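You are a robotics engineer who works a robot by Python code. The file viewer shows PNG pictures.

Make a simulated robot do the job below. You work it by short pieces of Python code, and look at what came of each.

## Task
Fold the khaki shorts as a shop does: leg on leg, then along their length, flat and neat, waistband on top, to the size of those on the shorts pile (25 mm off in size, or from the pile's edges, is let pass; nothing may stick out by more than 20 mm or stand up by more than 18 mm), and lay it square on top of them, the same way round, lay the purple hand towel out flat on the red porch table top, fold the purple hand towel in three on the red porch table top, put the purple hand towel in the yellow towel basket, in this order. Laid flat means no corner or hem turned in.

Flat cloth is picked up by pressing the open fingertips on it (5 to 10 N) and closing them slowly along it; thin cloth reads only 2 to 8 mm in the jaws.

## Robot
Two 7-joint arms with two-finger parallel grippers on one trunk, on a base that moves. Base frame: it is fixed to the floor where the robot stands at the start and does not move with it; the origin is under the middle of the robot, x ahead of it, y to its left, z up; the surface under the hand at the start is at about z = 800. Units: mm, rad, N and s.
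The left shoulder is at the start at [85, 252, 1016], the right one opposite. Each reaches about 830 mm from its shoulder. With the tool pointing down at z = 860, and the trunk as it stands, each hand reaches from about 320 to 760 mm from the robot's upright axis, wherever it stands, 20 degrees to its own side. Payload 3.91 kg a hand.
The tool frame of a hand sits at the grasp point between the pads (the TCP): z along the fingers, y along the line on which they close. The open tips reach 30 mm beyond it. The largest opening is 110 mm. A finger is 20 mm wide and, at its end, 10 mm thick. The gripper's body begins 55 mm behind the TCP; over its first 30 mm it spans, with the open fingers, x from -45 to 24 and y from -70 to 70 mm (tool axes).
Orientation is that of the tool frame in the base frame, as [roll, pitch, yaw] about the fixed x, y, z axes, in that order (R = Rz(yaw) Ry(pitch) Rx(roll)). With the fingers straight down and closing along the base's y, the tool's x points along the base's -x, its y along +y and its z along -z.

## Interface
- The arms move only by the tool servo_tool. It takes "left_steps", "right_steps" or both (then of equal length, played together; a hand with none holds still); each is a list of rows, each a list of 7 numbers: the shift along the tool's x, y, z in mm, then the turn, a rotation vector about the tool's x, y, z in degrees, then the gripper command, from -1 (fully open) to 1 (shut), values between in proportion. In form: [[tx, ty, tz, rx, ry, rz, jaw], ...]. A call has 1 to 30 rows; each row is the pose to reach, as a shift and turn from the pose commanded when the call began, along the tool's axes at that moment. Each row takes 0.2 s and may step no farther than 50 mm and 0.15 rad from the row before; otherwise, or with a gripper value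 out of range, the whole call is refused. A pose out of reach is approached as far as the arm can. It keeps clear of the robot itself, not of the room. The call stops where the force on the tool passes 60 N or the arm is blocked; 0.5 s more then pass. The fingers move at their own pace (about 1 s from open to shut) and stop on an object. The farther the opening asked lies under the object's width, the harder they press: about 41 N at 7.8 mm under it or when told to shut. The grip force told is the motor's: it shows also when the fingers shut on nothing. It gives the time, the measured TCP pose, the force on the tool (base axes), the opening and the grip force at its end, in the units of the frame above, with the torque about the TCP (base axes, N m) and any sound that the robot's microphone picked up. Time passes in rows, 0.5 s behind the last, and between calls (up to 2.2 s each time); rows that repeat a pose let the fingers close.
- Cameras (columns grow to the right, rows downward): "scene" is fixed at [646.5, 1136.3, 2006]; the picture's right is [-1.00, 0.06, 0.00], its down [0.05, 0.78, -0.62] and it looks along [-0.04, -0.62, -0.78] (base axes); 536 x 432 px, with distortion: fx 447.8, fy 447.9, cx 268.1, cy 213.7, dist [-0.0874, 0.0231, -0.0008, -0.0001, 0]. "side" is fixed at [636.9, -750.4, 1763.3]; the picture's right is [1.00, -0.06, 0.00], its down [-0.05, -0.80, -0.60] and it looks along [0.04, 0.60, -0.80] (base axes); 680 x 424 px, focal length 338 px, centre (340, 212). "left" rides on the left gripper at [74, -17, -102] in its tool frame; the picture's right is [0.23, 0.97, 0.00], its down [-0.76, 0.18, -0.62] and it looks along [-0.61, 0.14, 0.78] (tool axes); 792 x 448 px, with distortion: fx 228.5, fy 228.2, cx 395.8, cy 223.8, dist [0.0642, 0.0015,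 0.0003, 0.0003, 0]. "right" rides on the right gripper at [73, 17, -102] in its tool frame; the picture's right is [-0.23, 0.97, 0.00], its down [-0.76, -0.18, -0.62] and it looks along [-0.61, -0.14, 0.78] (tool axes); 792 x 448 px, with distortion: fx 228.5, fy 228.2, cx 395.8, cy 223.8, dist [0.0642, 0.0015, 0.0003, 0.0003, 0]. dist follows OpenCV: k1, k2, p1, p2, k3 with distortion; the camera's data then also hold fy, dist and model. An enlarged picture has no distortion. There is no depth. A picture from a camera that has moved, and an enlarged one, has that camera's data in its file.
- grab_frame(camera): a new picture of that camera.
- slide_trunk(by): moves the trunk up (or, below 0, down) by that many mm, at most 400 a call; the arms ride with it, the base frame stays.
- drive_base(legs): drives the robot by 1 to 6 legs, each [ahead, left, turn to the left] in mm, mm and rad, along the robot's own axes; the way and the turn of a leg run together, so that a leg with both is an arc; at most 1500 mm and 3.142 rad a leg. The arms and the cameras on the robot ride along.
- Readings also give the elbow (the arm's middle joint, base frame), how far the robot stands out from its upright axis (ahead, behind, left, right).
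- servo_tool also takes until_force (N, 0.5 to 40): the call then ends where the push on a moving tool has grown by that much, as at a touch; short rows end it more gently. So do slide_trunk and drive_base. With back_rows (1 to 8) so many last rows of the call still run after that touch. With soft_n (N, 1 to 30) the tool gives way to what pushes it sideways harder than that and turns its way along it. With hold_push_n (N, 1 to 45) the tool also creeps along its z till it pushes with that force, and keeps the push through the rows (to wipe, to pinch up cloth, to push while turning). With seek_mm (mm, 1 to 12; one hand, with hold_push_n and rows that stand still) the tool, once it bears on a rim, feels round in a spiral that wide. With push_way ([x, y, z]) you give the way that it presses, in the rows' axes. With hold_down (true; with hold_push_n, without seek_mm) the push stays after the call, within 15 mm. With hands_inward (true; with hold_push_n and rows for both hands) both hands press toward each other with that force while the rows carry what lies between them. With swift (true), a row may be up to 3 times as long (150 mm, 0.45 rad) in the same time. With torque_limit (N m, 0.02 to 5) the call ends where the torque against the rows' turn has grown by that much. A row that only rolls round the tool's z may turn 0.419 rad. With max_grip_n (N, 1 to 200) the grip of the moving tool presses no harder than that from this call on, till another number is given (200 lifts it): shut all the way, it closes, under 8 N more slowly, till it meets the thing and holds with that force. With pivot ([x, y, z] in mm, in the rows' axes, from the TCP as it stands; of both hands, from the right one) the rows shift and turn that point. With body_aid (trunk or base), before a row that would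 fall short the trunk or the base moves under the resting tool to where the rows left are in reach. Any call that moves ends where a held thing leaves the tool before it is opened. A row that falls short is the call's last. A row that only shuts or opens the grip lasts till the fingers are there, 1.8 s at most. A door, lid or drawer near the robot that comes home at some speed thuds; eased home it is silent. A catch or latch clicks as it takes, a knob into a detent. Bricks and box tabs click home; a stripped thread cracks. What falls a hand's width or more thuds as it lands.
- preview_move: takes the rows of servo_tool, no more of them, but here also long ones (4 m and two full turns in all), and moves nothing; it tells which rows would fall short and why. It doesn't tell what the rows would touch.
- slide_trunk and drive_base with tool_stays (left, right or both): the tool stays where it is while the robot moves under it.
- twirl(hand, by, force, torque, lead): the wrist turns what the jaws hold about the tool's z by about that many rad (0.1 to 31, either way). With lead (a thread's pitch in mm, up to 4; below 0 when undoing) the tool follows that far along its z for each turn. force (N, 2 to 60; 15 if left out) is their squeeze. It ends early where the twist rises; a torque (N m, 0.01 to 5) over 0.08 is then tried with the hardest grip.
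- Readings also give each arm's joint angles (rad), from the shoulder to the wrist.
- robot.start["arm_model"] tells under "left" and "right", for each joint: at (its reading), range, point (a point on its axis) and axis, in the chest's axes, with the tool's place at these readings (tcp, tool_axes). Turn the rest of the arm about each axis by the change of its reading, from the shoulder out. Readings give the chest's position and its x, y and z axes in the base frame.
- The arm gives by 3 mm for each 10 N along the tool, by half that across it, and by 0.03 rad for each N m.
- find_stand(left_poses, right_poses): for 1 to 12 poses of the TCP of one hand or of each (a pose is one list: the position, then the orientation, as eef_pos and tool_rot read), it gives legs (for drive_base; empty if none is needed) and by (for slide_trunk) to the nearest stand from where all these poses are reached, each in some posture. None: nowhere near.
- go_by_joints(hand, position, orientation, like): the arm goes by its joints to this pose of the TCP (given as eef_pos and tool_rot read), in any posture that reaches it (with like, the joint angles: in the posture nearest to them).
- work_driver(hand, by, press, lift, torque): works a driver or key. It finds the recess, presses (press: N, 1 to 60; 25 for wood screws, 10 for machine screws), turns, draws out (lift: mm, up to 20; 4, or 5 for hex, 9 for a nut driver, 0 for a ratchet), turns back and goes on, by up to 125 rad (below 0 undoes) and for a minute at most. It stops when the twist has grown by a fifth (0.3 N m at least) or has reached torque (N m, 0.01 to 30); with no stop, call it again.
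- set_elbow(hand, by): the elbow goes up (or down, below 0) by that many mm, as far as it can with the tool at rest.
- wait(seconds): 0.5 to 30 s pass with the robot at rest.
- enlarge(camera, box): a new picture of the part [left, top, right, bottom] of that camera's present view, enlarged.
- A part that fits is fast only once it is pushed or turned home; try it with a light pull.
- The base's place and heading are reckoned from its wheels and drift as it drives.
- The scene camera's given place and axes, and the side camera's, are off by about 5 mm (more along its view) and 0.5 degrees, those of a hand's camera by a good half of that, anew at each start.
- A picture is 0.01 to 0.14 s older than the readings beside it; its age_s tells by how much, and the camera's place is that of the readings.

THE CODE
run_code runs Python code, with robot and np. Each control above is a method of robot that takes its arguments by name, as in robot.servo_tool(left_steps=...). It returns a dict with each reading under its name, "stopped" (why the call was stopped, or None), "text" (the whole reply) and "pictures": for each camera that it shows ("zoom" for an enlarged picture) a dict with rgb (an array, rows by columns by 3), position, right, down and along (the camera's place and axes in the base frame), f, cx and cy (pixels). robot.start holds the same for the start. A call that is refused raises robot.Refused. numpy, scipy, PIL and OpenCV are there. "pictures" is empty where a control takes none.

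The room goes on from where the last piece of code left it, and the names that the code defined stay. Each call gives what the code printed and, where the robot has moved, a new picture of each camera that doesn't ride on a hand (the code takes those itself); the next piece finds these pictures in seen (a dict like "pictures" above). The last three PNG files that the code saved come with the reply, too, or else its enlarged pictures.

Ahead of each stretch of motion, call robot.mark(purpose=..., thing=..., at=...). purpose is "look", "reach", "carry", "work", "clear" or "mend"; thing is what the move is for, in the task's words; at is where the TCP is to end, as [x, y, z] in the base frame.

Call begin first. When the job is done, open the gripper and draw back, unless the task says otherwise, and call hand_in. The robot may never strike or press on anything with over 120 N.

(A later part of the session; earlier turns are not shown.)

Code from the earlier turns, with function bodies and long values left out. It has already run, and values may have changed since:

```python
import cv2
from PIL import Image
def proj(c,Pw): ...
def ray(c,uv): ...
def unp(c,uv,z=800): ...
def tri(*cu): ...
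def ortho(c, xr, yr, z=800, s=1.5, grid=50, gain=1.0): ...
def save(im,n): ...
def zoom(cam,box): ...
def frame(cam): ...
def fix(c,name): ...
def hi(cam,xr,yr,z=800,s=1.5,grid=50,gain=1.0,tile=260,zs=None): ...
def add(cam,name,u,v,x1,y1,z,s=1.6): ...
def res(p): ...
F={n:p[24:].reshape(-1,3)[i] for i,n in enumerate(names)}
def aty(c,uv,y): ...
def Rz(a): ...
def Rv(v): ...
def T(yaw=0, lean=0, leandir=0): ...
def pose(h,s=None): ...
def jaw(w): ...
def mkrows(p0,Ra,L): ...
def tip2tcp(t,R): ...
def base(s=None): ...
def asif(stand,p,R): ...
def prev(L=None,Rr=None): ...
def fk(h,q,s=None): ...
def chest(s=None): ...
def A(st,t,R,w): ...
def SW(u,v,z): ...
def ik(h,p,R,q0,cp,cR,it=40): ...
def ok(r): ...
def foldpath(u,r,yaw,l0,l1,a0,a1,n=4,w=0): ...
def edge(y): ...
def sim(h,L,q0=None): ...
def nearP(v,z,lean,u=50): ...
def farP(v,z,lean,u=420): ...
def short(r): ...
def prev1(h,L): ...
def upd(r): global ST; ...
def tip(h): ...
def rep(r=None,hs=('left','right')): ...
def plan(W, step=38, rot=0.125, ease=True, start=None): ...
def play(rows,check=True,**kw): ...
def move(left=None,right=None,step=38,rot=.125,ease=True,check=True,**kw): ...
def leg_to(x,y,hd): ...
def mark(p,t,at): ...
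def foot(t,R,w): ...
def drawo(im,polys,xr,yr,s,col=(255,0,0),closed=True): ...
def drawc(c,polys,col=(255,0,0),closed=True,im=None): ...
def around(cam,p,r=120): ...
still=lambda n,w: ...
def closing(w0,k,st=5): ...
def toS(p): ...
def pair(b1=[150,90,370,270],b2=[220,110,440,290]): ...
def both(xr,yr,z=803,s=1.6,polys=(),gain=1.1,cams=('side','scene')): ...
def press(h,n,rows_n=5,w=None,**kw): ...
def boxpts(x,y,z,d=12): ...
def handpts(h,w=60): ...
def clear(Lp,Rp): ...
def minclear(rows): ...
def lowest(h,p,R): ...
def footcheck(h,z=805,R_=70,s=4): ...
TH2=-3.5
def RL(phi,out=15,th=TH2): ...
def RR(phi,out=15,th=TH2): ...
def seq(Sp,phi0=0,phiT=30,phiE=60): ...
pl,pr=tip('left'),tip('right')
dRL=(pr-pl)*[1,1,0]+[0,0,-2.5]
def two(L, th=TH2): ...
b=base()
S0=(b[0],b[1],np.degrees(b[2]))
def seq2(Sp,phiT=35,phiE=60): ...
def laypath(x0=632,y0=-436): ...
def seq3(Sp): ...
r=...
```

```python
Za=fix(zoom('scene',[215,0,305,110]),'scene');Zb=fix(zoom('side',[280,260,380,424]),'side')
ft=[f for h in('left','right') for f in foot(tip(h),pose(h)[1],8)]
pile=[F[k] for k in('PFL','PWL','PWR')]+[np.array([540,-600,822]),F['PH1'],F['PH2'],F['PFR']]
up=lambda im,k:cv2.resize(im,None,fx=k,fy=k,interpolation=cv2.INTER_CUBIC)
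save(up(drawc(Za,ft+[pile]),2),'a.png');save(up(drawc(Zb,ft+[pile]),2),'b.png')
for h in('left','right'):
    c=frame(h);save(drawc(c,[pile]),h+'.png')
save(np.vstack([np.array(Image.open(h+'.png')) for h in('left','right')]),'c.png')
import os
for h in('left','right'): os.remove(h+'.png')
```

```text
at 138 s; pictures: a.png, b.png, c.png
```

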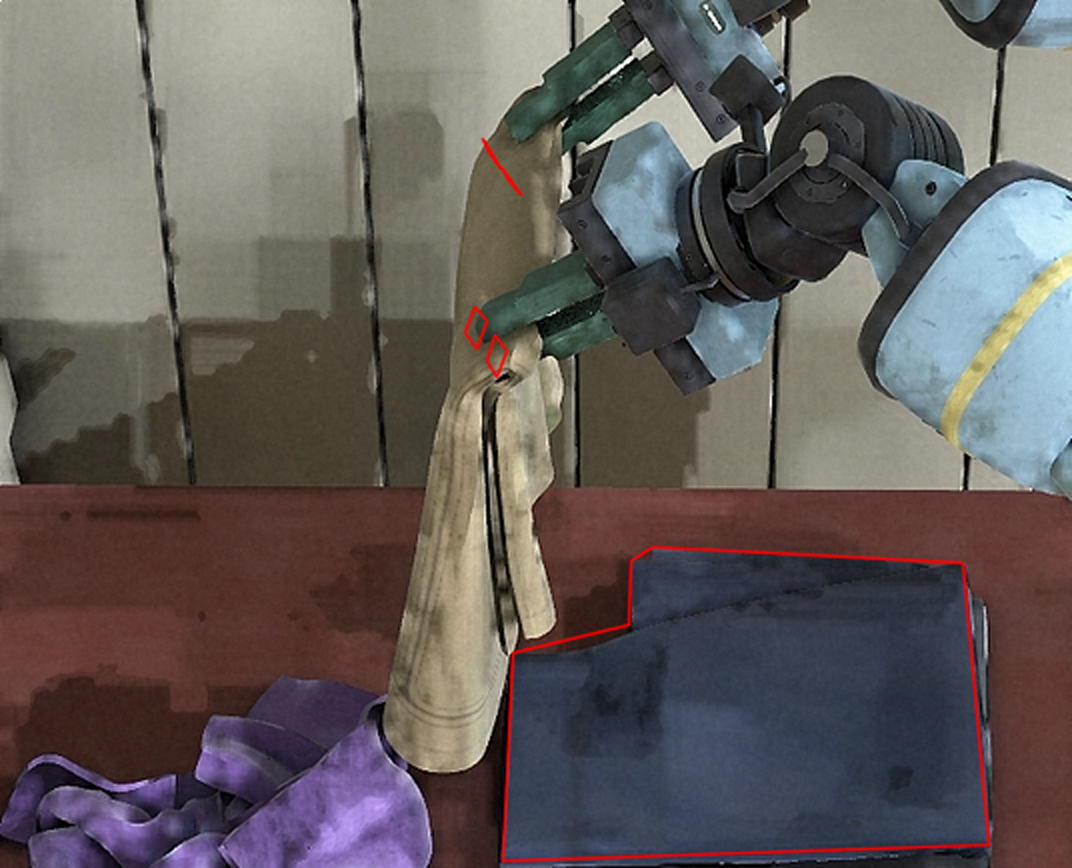

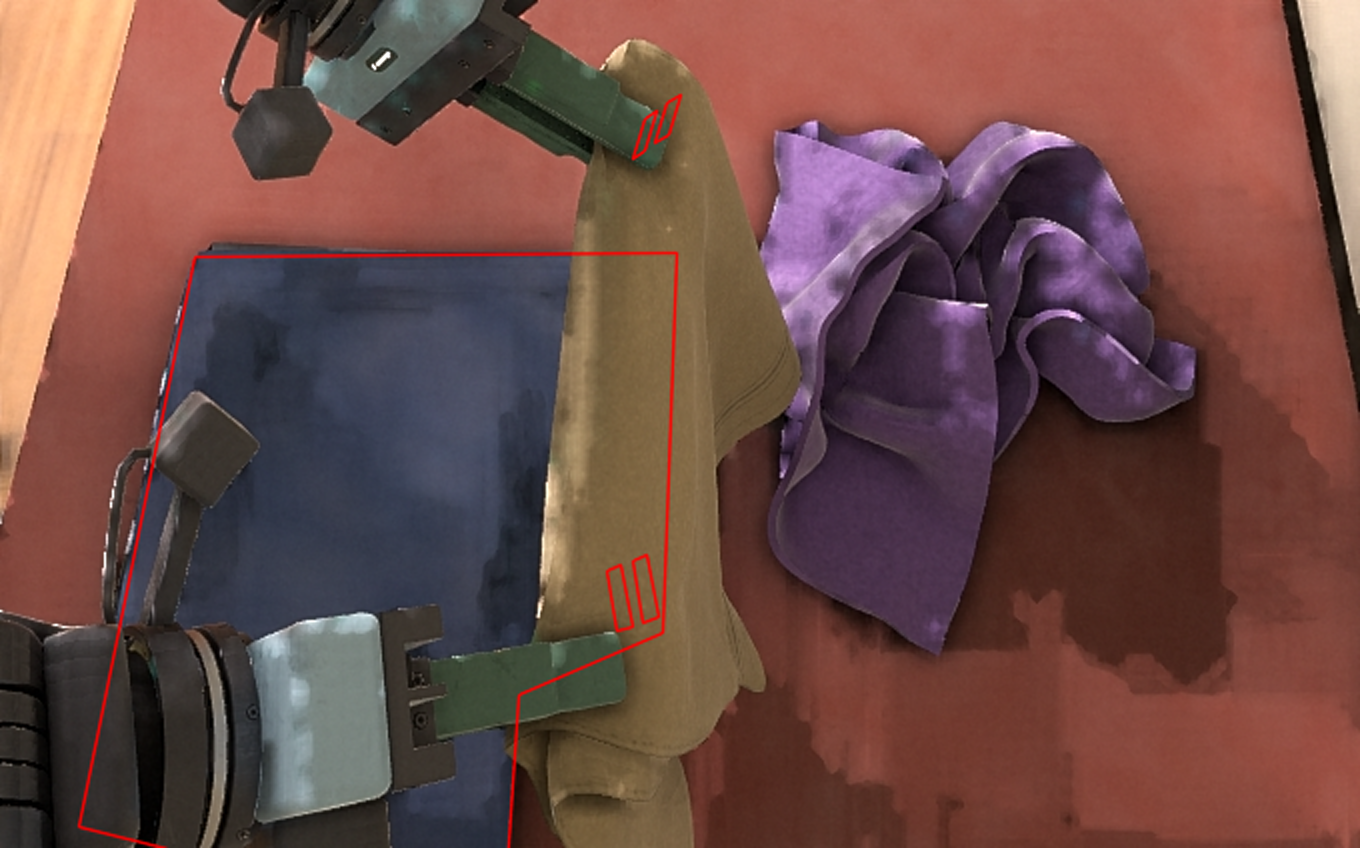

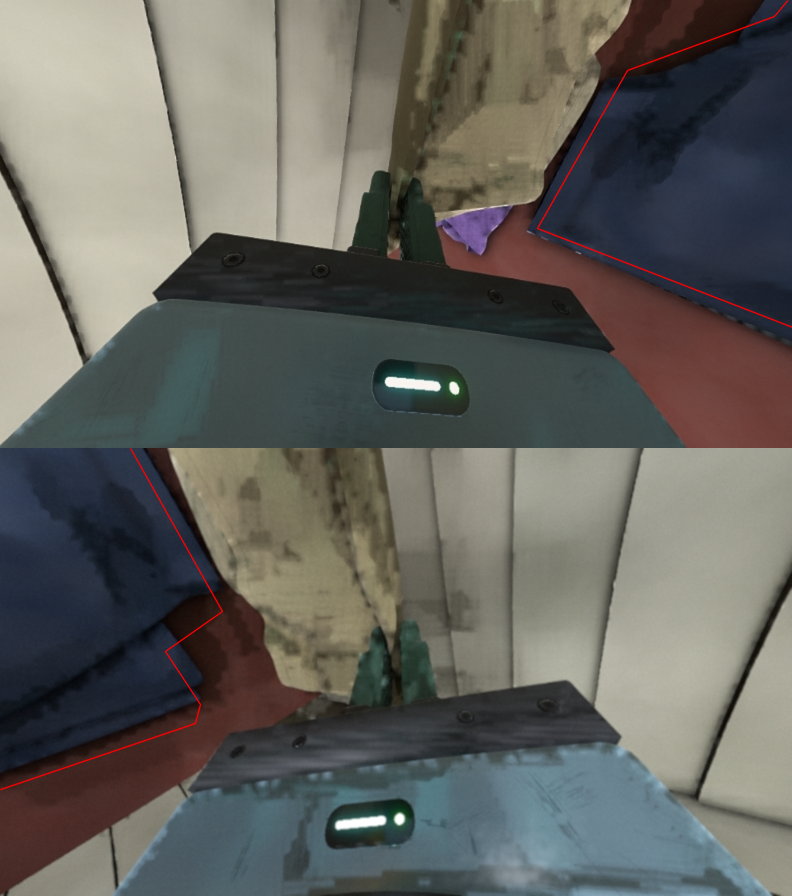

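```python
print('waist loop far side',tri((Za,(385/2,725/2)),(Zb,(800/2,378/2))))
for z in(840,850,860): print(z,'loop bottom',unp(Za,(432/2,772/2),z).round(),'outer corner',unp(Zb,(760/2,690/2),z).round(),'far side',unp(Zb,(800/2,378/2),z).round())
for z in(915,925,935): print(z,'hem inner top leg',unp(Za,(538/2,638/2),z).round(),'lower leg',unp(Za,(505/2,655/2),z).round())
print('L tip',tri((Za,(484/2,316/2)),(Zb,(664/2,143/2))),tip('left')+pose('left')[1][:,1]*-14)
print('R tip',tri((Za,(508/2,122/2)),(Zb,(623/2,667/2))),tip('right')+pose('right')[1][:,1]*14)
print('crotch edge',tri((Za,(510/2,378/2)),(Zb,(640/2,42/2))))
```

```text
waist loop far side (array([ 684.83775309, -467.92281516,  852.96118365]), [0.8, 0.8])
840 loop bottom [ 659. -441.  840.] outer corner [ 656. -608.  840.] far side [ 686. -464.  840.]
850 loop bottom [ 659. -428.  850.] outer corner [ 655. -609.  850.] far side [ 686. -467.  850.]
860 loop bottom [ 659. -414.  860.] outer corner [ 655. -611.  860.] far side [ 685. -470.  860.]
915 hem inner top leg [ 598. -453.  915.] lower leg [ 617. -439.  915.]
925 hem inner top leg [ 599. -439.  925.] lower leg [ 617. -425.  925.]
935 hem inner top leg [ 599. -424.  935.] lower leg [ 617. -410.  935.]
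L tip (array([ 622.89942772, -448.88822935, 1104.37355989]), [1.6, 1.6]) [ 628.82257815 -438.50215185 1109.39591823]
R tip (array([ 602.86755931, -639.16124254, 1105.56791237]), [1.3, 1.3]) [ 614.72416908 -614.31427171 1106.09602079]
crotch edge (array([ 613.18321155, -399.96042285, 1099.32615643]), [2.7, 2.7])
at 138 s; pictures: none, as the robot has not moved
```

```python
offL=np.array([6,10,4.]);dRL=np.array([-6.5,-171.5,-4.])
def trk(x,z): return np.array([x,-426-(x-380)*10/225,z])+offL
mark('carry','khaki shorts',trk(505,990))
r=move(**two([(trk(606,1078),58),(trk(604,1056),58),(trk(582,1044),58),(trk(568,1016),59),(trk(556,992),59),(trk(520,981),60)]),step=14);rep(r)
Za=fix(zoom('scene',[215,20,335,125]),'scene');Zb=fix(zoom('side',[215,260,400,424]),'side')
ft=[f for h in('left','right') for f in foot(tip(h),pose(h)[1],8)]
save(up(drawc(Za,ft+[pile]),1.6),'a.png');save(up(drawc(Zb,ft+[pile]),1.6),'b.png')
save(np.vstack([frame('left')['rgb'],frame('right')['rgb']]),'c.png')
```

```text
* left joints allow a turn about the tool's z of [6.283, -1.222]
  * right joints allow a turn about the tool's z of [4.538, -3.316]
left tip [ 526.5 -420.2  985.9] F [1.2, 0.0, -0.6] w 8.6 g 36.2 q [2.23, 0.43, -1.42, 1.66, 0.68, -1.23, 2.89] elb [274.0, -57.0, 1040.0]
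right tip [ 519.4 -594.   982.1] F [0.1, -0.1, -0.7] w 8.2 g 15.7 q [2.28, 0.64, -1.52, 1.58, -2.14, 0.78, -0.67] elb [88.0, -825.0, 1050.0]
base [-190.0, -337.5, -0.199] t 141.3 chest [-122.1, -348.6, 1029.7]
at 142 s; pictures: scene, side, a.png, b.png, c.png
```

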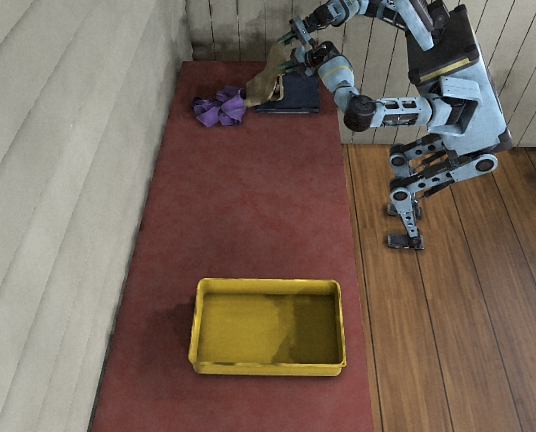

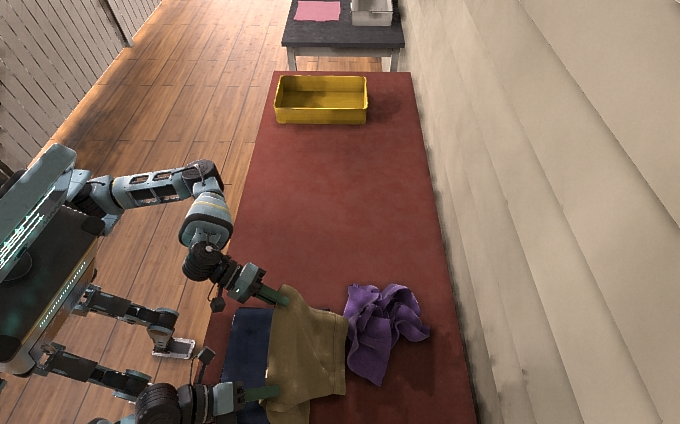

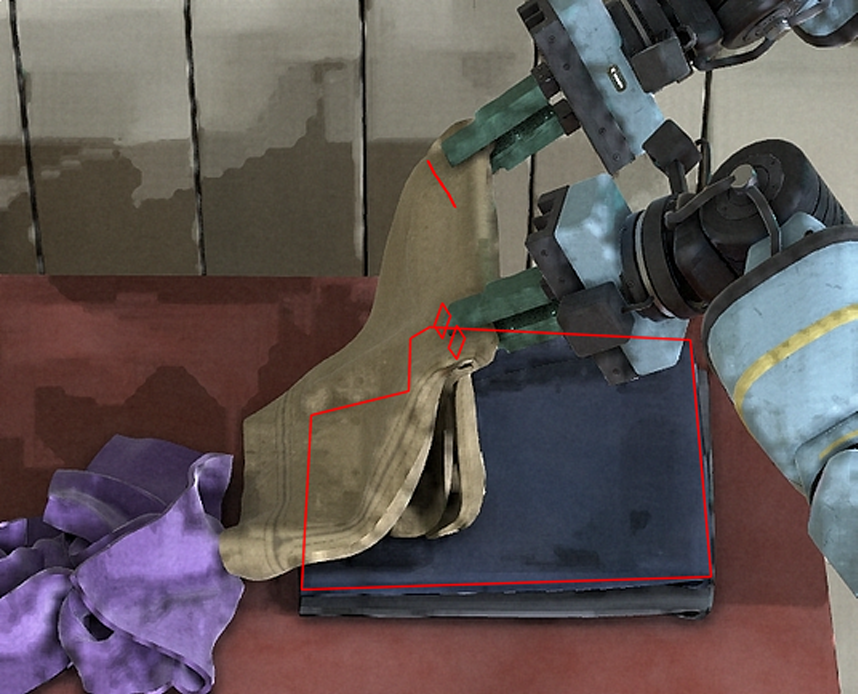

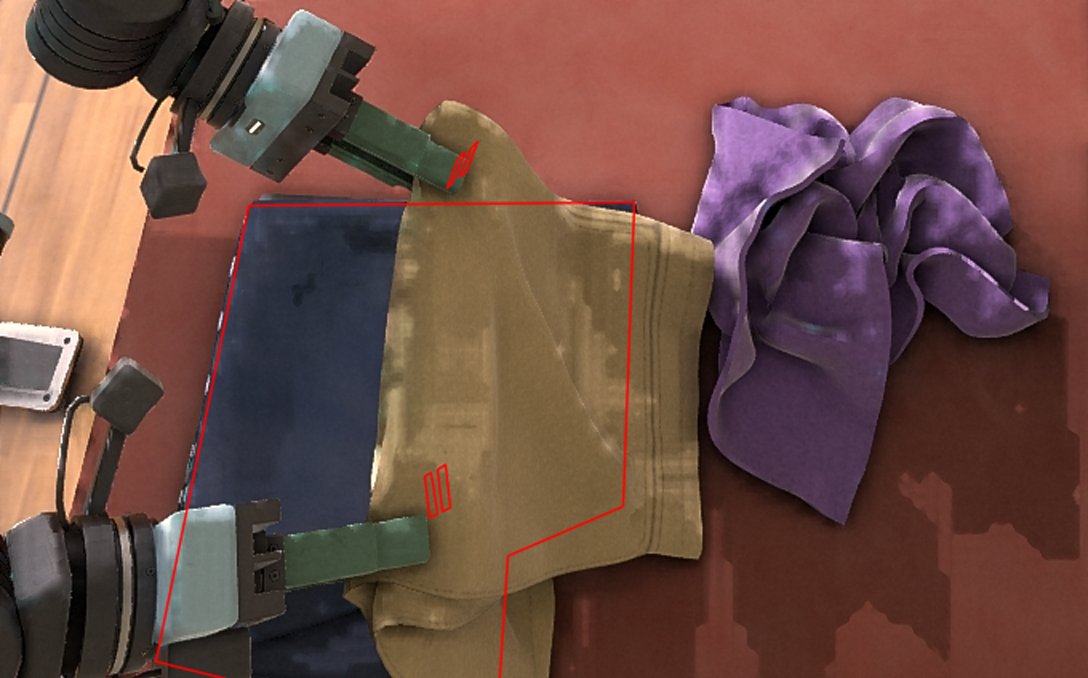

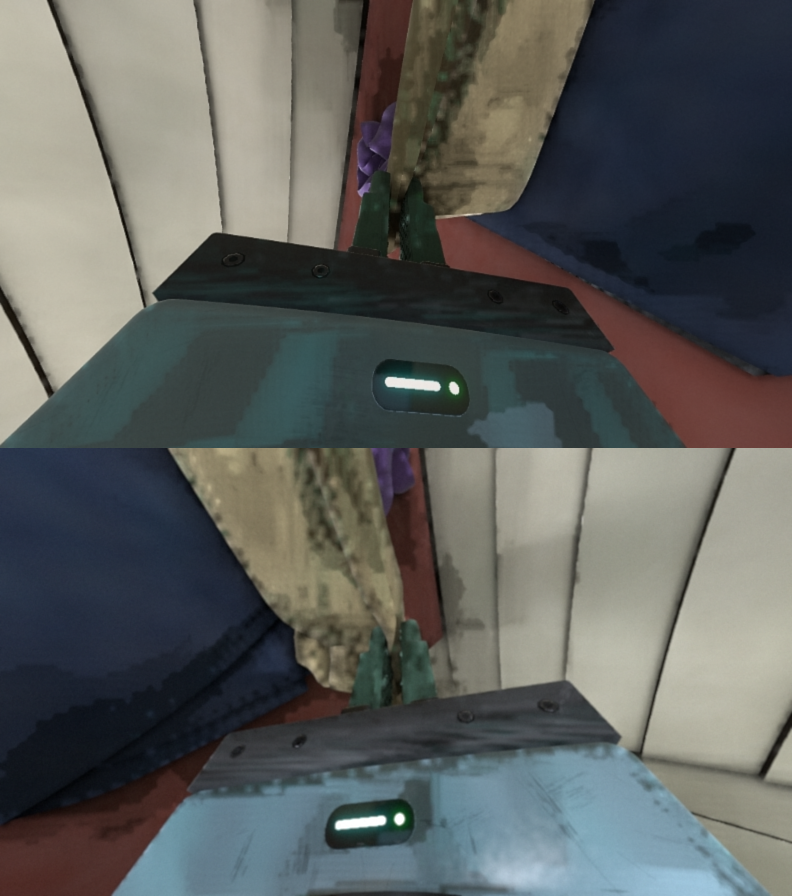

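```python
dRL=np.array([-5,-173,-4.])
mark('carry','khaki shorts',trk(378,868))
W=two([(trk(472,955)+[0,2,0],60),(trk(424,905)+[0,3,0],60),(trk(398,866)+[0,3,0],60),(trk(392,852)+[0,3,0],60)])
r=move(**W,step=18);rep(r)
xp,yp=(280,720),(-740,-320)
save(both(xp,yp,z=834,s=1.7,polys=[pile]),'a.png')
Za=fix(zoom('scene',[235,40,355,135]),'scene')
save(up(drawc(Za,[pile]),1.6),'b.png')
save(np.vstack([frame('left')['rgb'],frame('right')['rgb']]),'c.png')
```

```text
* left joints allow a turn about the tool's z of [6.283, -1.047]
  * right joints allow a turn about the tool's z of [4.538, -3.316]
left tip [ 399.6 -413.6  855.2] F [2.0, -0.2, -0.1] w 8.4 g 34.5 q [1.43, 0.31, -0.98, 2.11, 0.04, -1.61, 2.65] elb [205.0, -79.0, 808.0]
right tip [ 393.7 -586.1  851.8] F [-0.1, -0.7, 0.0] w 8.2 g 15.8 q [2.0, 0.89, -1.55, 2.11, -2.67, 0.88, -0.25] elb [22.0, -879.0, 976.0]
base [-190.0, -337.5, -0.199] t 144.9 chest [-121.5, -348.6, 1027.6]
at 145 s; pictures: scene, side, a.png, b.png, c.png
```

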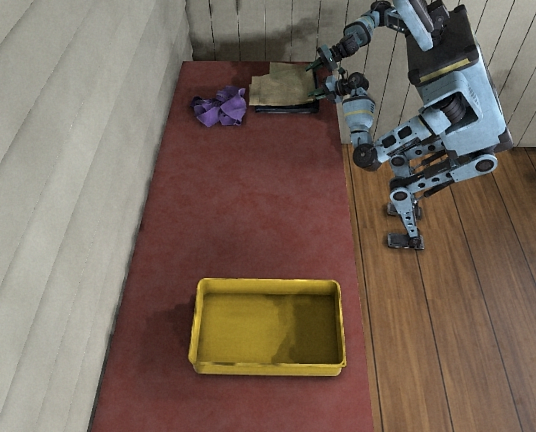

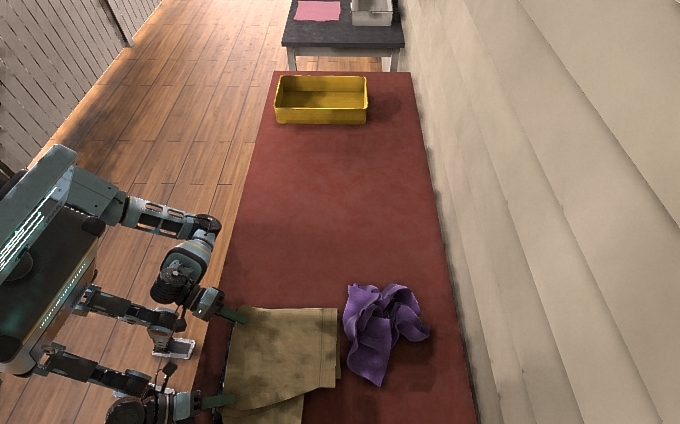

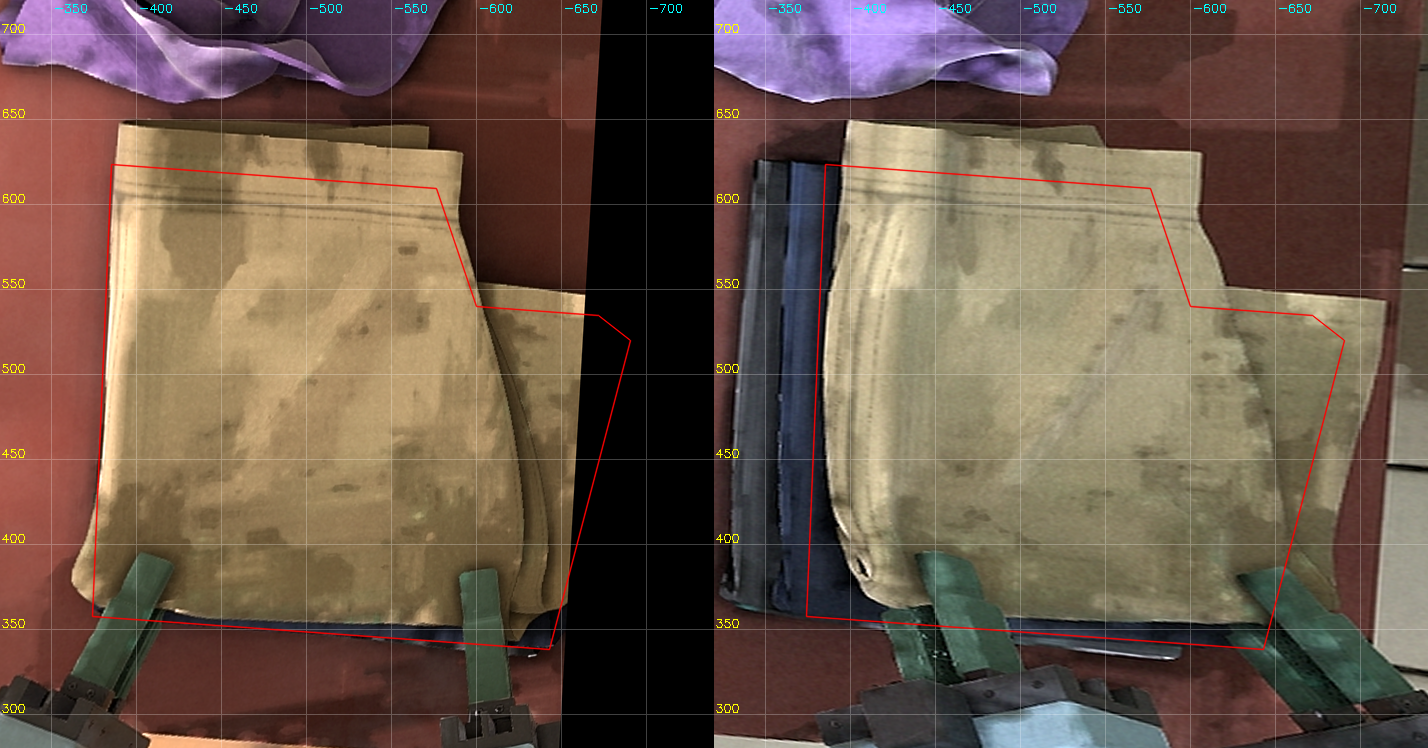

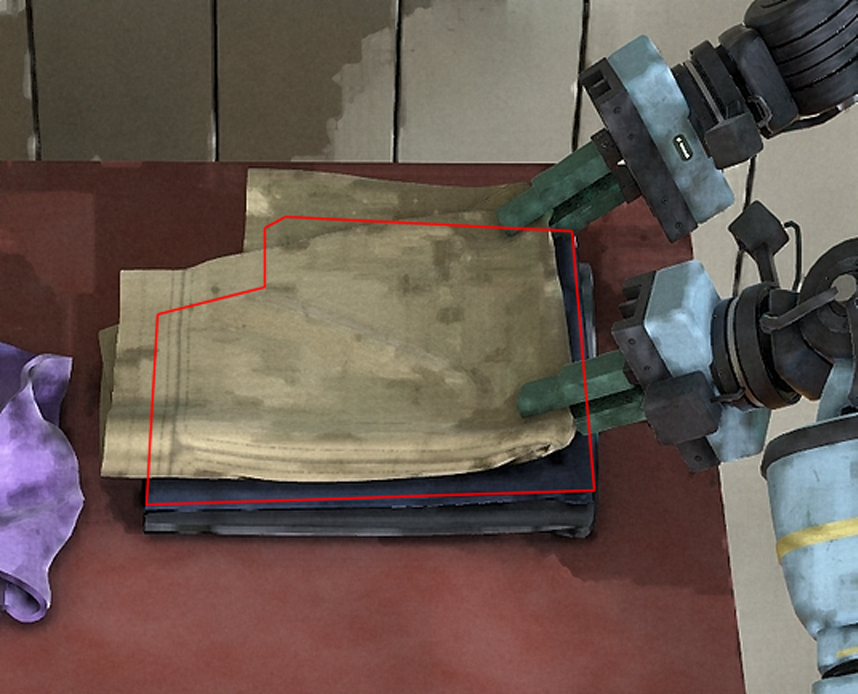

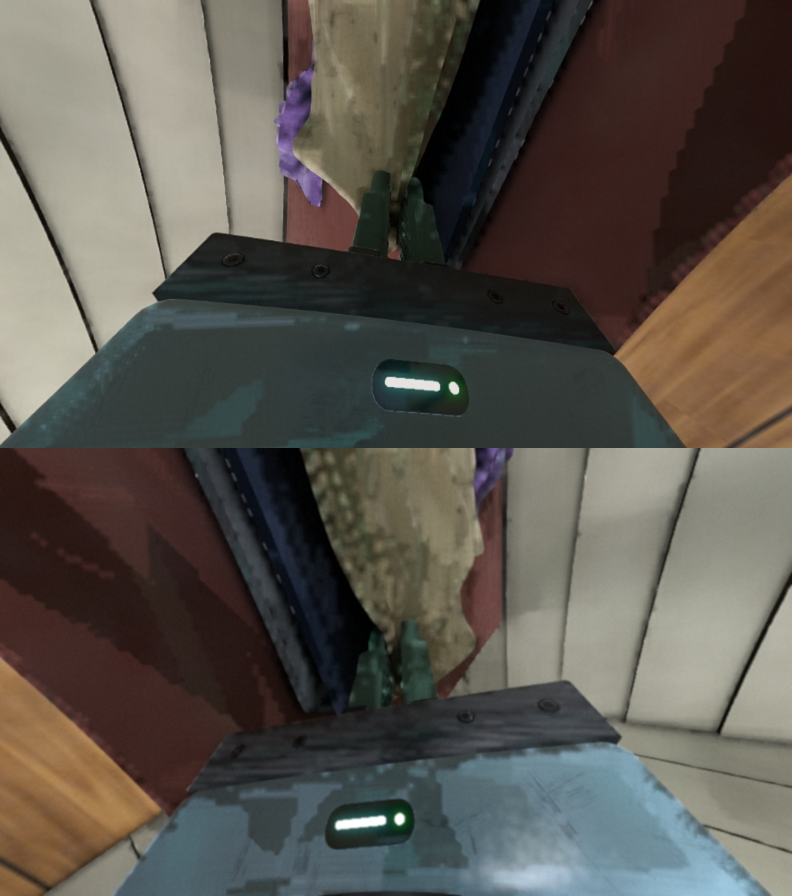

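```python
pl,pr=tip('left'),tip('right');Ra,Rb=pose('left')[1],pose('right')[1]
mark('clear','khaki shorts',pl+[-70,10,60])
sh=np.array([-4,4,-2.])
rows={h:[(tip2tcp(p+sh*k,R),R,w) for k,w in((.5,0),(1,0),(1,25),(1,25),(1,25))] for h,p,R in(('left',pl,Ra),('right',pr,Rb))}
more=plan({'left':[(pl+sh+[-42,10,1],Ra,25),(pl+sh+[-58,14,16],Ra,25)],'right':[(pr+sh+[-43,-8,1],Rb,25),(pr+sh+[-60,-10,16],Rb,25)]},step=14,start={'left':(pl+sh,Ra,25),'right':(pr+sh,Rb,25)})
r=play({h:rows[h]+more[h] for h in rows});rep(r)
save(both(xp,yp,z=834,s=1.7,polys=[pile]),'a.png')
Za=fix(zoom('scene',[235,45,345,130]),'scene')
save(up(drawc(Za,[pile]),1.6),'b.png')
save(np.vstack([frame('left')['rgb'],frame('right')['rgb']]),'c.png')
```

```text
* left joints allow a turn about the tool's z of [6.283, -1.047]
  * right joints allow a turn about the tool's z of [4.712, -3.316]
left tip [ 337.1 -395.4  868.9] F [1.0, 0.4, 0.4] w 25.4 g 0.0 q [1.34, 0.28, -0.96, 2.33, -0.04, -1.79, 2.6] elb [185.0, -85.0, 786.0]
right tip [ 330.1 -592.2  865.6] F [0.4, -0.4, -0.2] w 25.1 g 0.1 q [1.99, 1.02, -1.53, 2.35, -2.69, 0.97, -0.21] elb [-18.0, -901.0, 981.0]
base [-190.0, -337.5, -0.199] t 148.0 chest [-121.4, -348.7, 1028.5]
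at 148 s; pictures: scene, side, a.png, b.png, c.png
```

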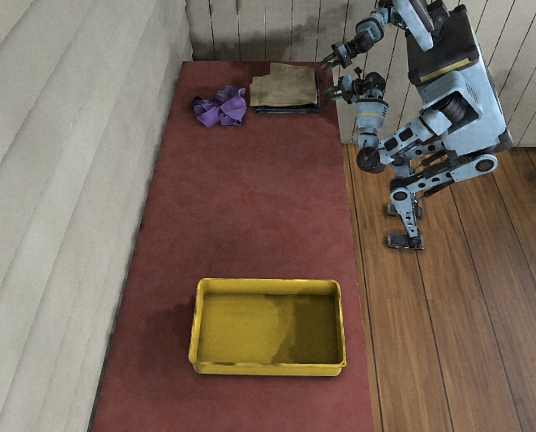

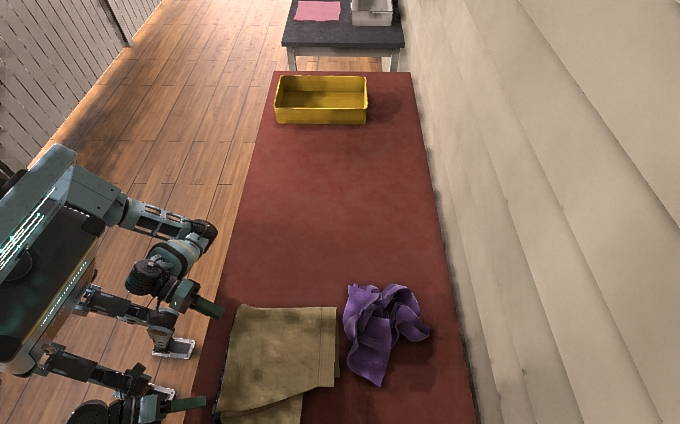

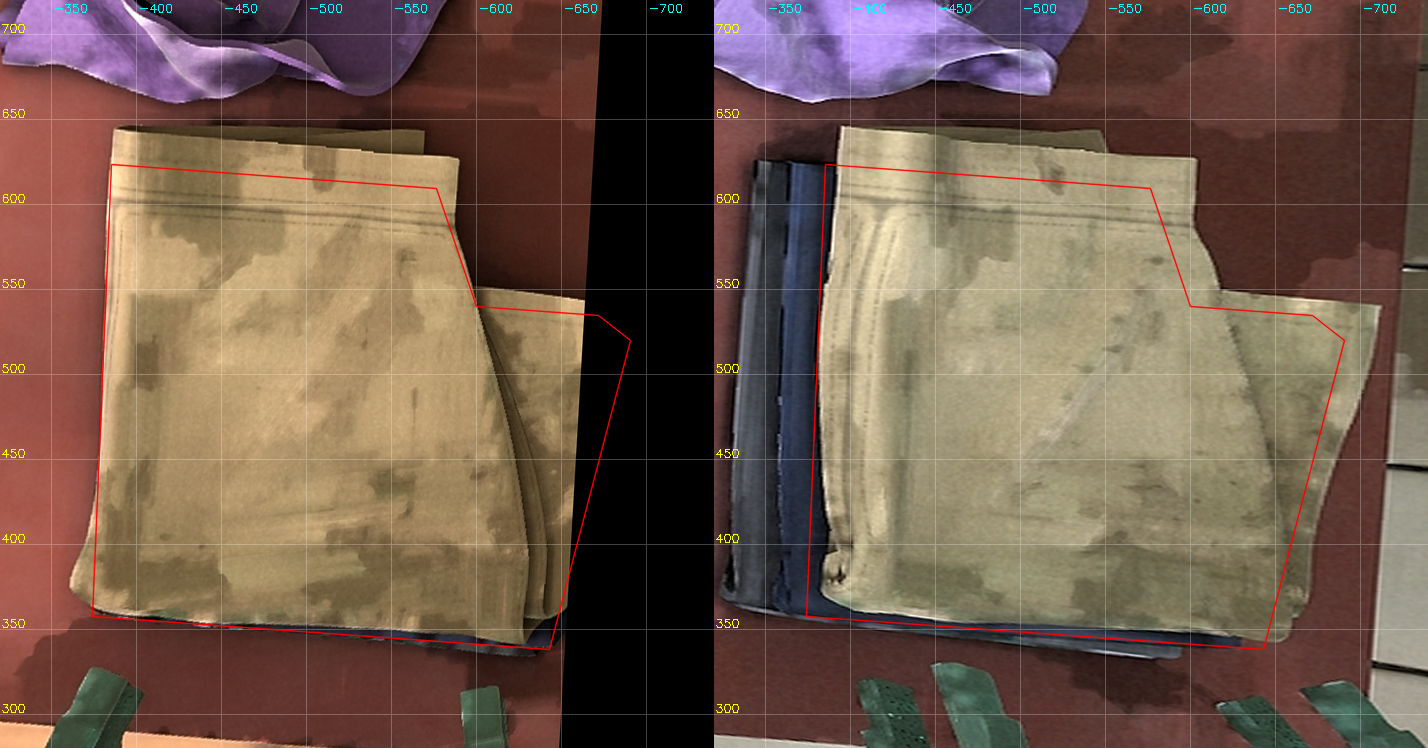

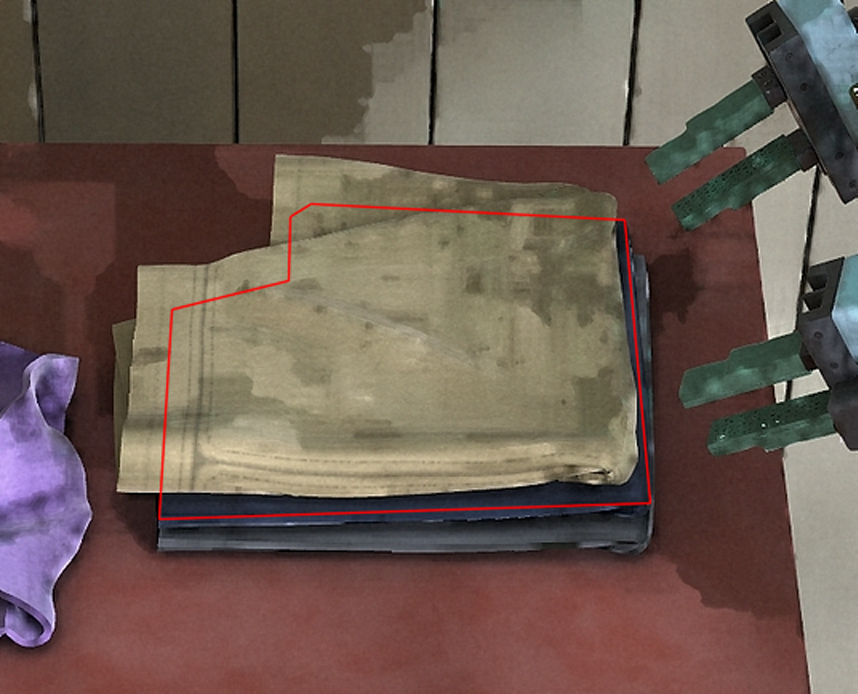

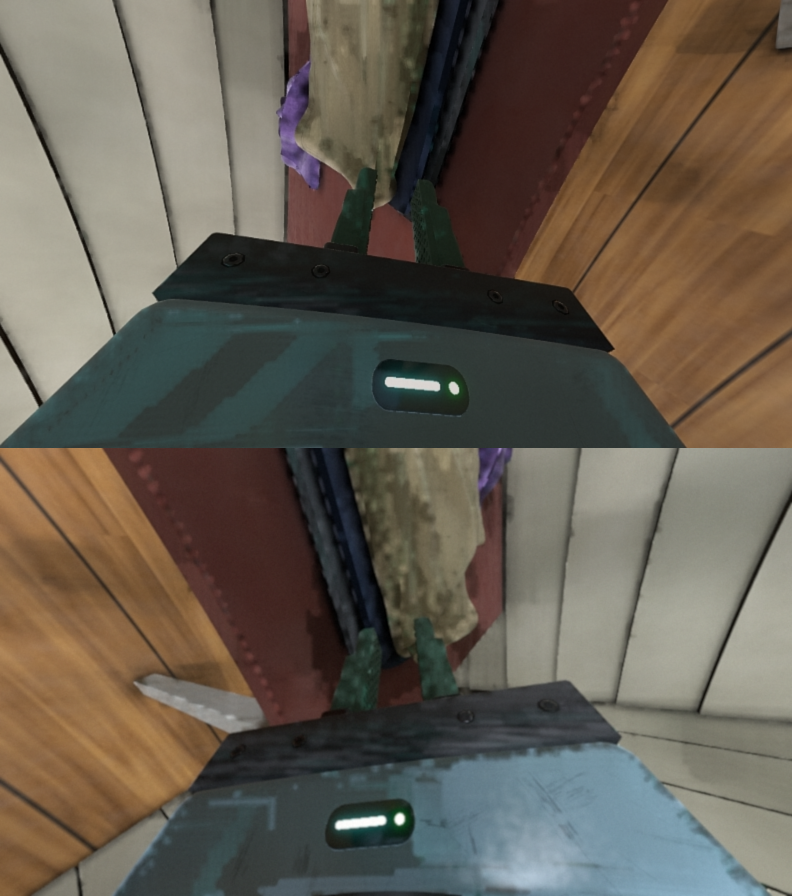

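```python
Zl=zoom('left',[250,0,560,230]);Zr=zoom('right',[250,0,560,240])
def shiftc(c,d): c=dict(c);c['position']=c['position']+np.array(d,float);return c
Zl=shiftc(Zl,(-6,-10,-3));Zr=shiftc(Zr,(-12,-25,0))
save(np.hstack([drawc(Zl,[pile]),drawc(Zr,[pile])]),'a.png')
Zs=fix(zoom('side',[205,290,350,424]),'side');Za=fix(zoom('scene',[240,50,330,123]),'scene')
save(up(Zs['rgb'],1.7),'b.png');save(up(Za['rgb'],2),'c.png')
```

```text
at 148 s; pictures: a.png, b.png, c.png
```

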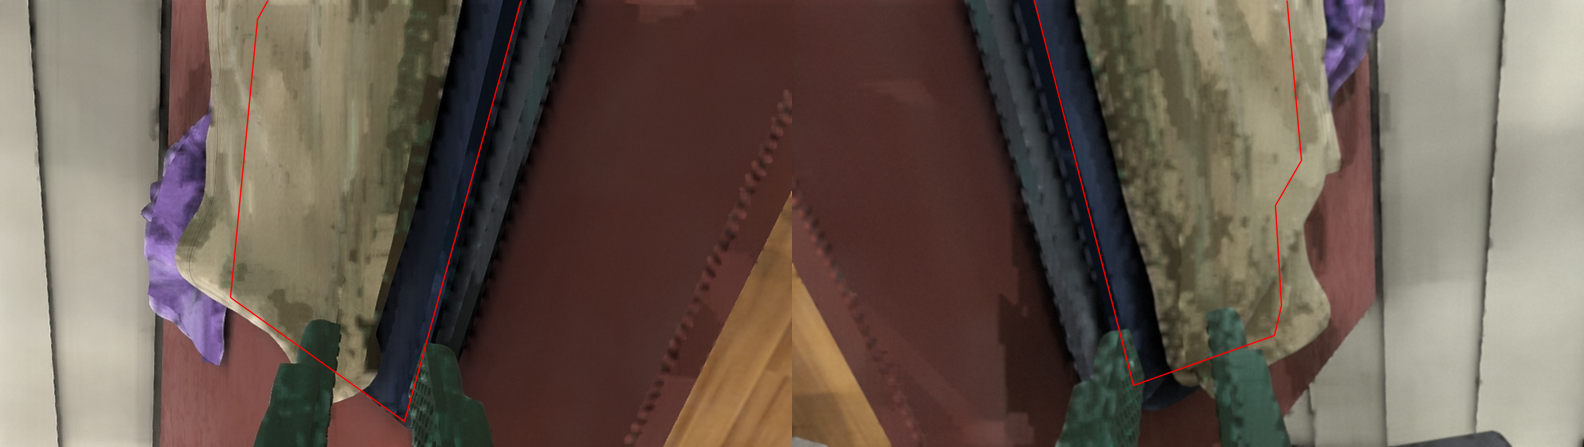

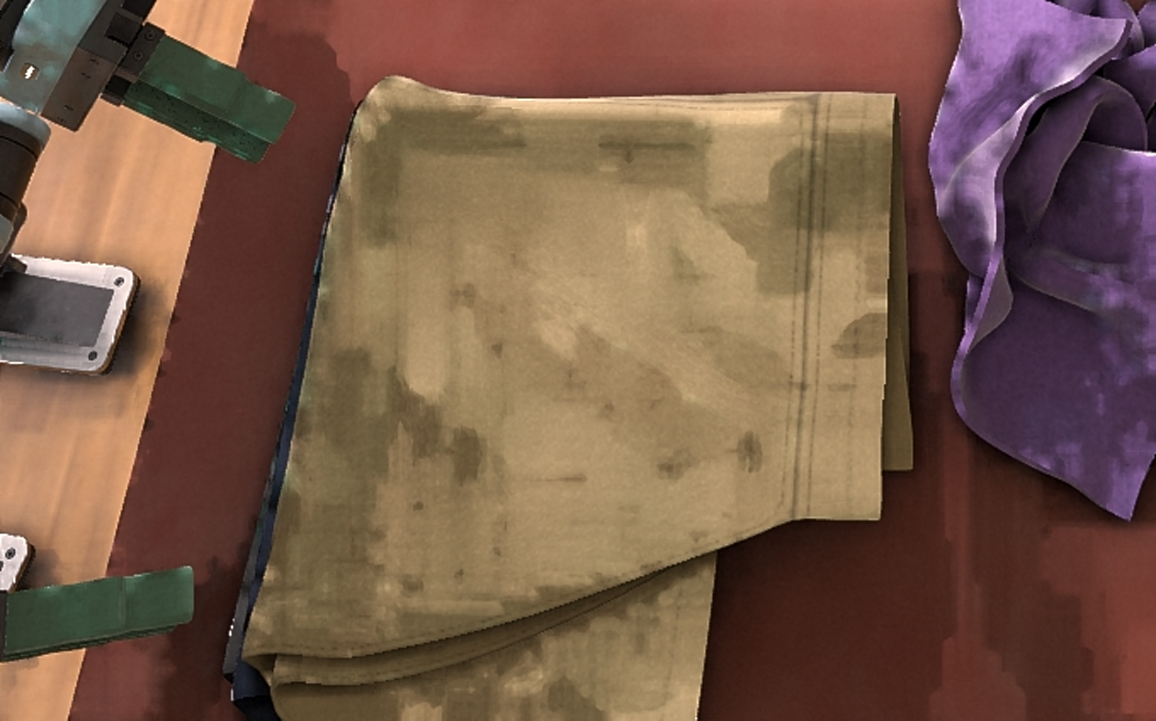

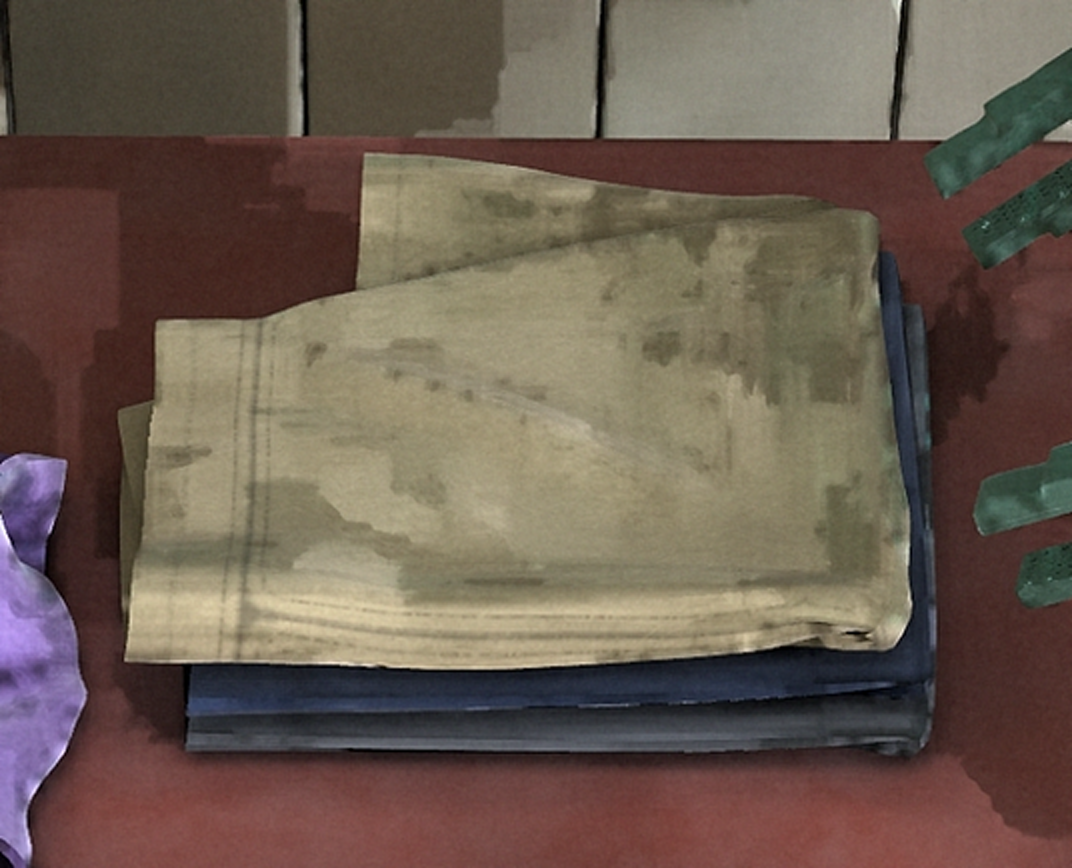

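```python
def uvp(p):
    q=Rz(3.5)@np.array(p);return np.round(q,0)
for n,a,b_ in[('top waist outer',(880,519),(157,321)),('low waist outer',(913,469),(118,409)),('fold outer',(245,650),(872,215)),('crotch',(392,77),(865,632)),('waist centre',(896,94),(128,640)),('waistband seam outer',(795,519),(265,317)),('hem meets seam',(717,551),(357,291))]:
    p,e=tri((Zs,np.array(a)/1.7),(Za,np.array(b_)/2));print(n,p.round(),e,uvp(p))
p,e=tri((Zr,(533,322)),(Za,(182,77)));print('hem corner',p.round(),e,uvp(p))
p,e=tri((Zr,(545,170)),(Za,(78.5,160.5)));print('top waist outer by right',p.round(),e)
d=ray(Zl,(176,258));print('loop top',(Zl['position']+d*(644-Zl['position'][0])/d[0]).round())
d=ray(Zl,(208,120));print('waist mid',(Zl['position']+d*(636-Zl['position'][0])/d[0]).round())
d=ray(Zl,(290,358));print('centre edge',(Zl['position']+d*(450-Zl['position'][0])/d[0]).round())
for k in('PFL','PFR','PWL','PWR','PH1','PH2'): print(k,uvp(F[k]))
for n,uv in[('navy waist left top',(190,690)),('navy bottom',(190,714)),('grey bottom',(187,750))]:
    print(n,[unp(Za,np.array(uv)/2,z).round() for z in(800,812,824)])
```

```text
top waist outer [ 627. -591.  842.] [0.4, 0.4] [ 662. -552.  842.]
low waist outer [ 644. -567.  820.] [0.4, 0.4] [ 677. -526.  820.]
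fold outer [ 349. -628.  851.] [0.2, 0.2] [ 386. -606.  851.]
crotch [ 383. -370.  852.] [0.1, 0.1] [ 405. -346.  852.]
waist centre [ 645. -392.  845.] [0.6, 0.6] [ 667. -352.  845.]
waistband seam outer [ 587. -589.  843.] [1.6, 1.6] [ 622. -552.  843.]
hem meets seam [ 552. -600.  845.] [1.8, 1.8] [ 587. -566.  845.]
hem corner [ 542. -690.  847.] [0.5, 0.5] [ 583. -656.  847.]
top waist outer by right [ 627. -591.  843.] [1.0, 1.0]
loop top [ 644. -409.  861.]
waist mid [ 636. -512.  844.]
centre edge [ 450. -377.  841.]
PFL [ 380. -352.  827.]
PFR [ 377. -621.  825.]
PWL [ 646. -347.  822.]
PWR [ 643. -538.  821.]
PH1 [ 575. -638.  817.]
PH2 [ 561. -658.  814.]
navy waist left top [array([ 622., -421.,  800.]), array([ 622., -405.,  812.]), array([ 623., -390.,  824.])]
navy bottom [array([ 623., -407.,  800.]), array([ 623., -391.,  812.]), array([ 623., -376.,  824.])]
grey bottom [array([ 625., -386.,  800.]), array([ 625., -371.,  812.]), array([ 625., -356.,  824.])]
at 148 s; pictures: none, as the robot has not moved
```

```python
def rob(x,y,z):
    b=base();return Rz(np.degrees(b[2]))@np.array([x,y,0.])+[b[0],b[1],z]
hd=np.degrees(base()[2])
pl,pr=tip('left'),tip('right')
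rows=plan({'left':[(pl*.6+rob(520,150,950)*.4+[0,0,25],RL(38,15,hd*.4-2),40),(rob(520,150,960),RL(4,12,hd+4),60)],
           'right':[(pr*.6+rob(560,-90,950)*.4+[0,0,25],Rz(20)@RR(34,10),60),(rob(560,-90,950),T(hd-8,3,270),110)]},step=32)
print(minclear(rows))
mark('reach','khaki shorts',(660,-490,900))
r=play(rows);rep(r)
```

```text
61
  * left joints allow a turn about the tool's z of [5.76, -0.175]
  * right joints allow a turn about the tool's z of [5.236, -1.047]
left tip [ 349.1 -293.6  959.8] F [0.3, -0.2, 0.1] w 60.5 g 0.1 q [2.02, 0.55, -0.86, 1.78, 1.57, -2.0, 2.82] elb [264.0, -11.0, 991.0]
right tip [ 340.3 -537.   950.4] F [0.1, 0.1, -0.2] w 108.1 g 0.0 q [2.48, 0.4, -1.56, 1.43, -1.27, 1.7, -1.94] elb [122.0, -759.0, 1111.0]
base [-190.0, -337.5, -0.199] t 151.5 chest [-121.3, -348.8, 1028.0]
at 152 s; pictures: scene, side
```

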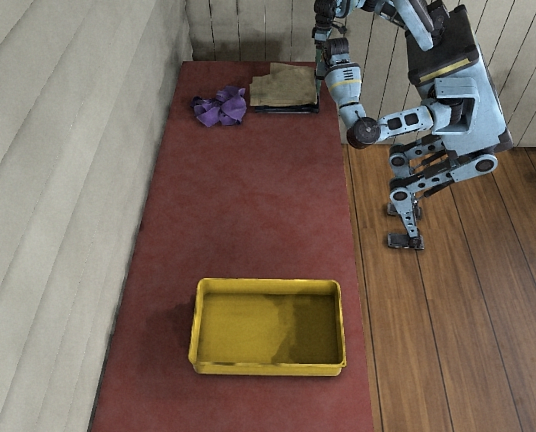

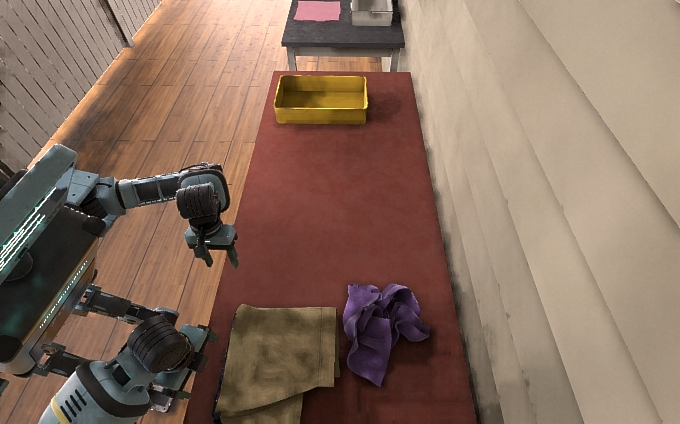

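```python
r=upd(robot.drive_base(legs=[leg_to(85,-365,-4)]));rep(r)
RP=T(-3.5)
r=move(right=[((662,-470,905),RP,110),((666,-468,880),RP,110)],step=25);rep(r,('right',))
xq,yq=(330,740),(-730,-330)
save(np.hstack([drawo(hi('right',xq,yq,z=z,s=1.7,gain=1.3),foot(tip('right'),RP,110)+[pile],xq,yq,1.7) for z in(843,822)]),'a.png')
save(np.hstack([drawc(around(c,tip('right'),140),foot(tip('right'),RP,110))[:424] for c in('scene','side')]),'b.png')
```

```text
left tip [ 610.2 -247.5  960.1] F [0.3, -0.1, 0.2] w 60.5 g 0.2 q [2.02, 0.56, -0.86, 1.78, 1.57, -2.0, 2.82] elb [488.0, 21.0, 991.0]
right tip [ 633.7 -490.   950.1] F [-0.1, 0.0, -0.1] w 108.1 g 0.0 q [2.48, 0.4, -1.56, 1.44, -1.27, 1.7, -1.93] elb [447.0, -740.0, 1111.0]
base [83.5, -358.3, -0.067] t 153.8 chest [150.9, -365.5, 1027.9]
  * right joints allow a turn about the tool's z of [5.236, -0.873]
right tip [ 666.3 -468.2  880.3] F [-0.2, -0.1, -0.2] w 108.1 g 0.1 q [2.37, 0.28, -1.61, 1.32, -1.4, 1.63, -2.11] elb [468.0, -704.0, 1078.0]
base [83.9, -358.3, -0.067] t 155.4 chest [151.0, -365.5, 1027.9]
at 155 s; pictures: scene, side, a.png, b.png
```

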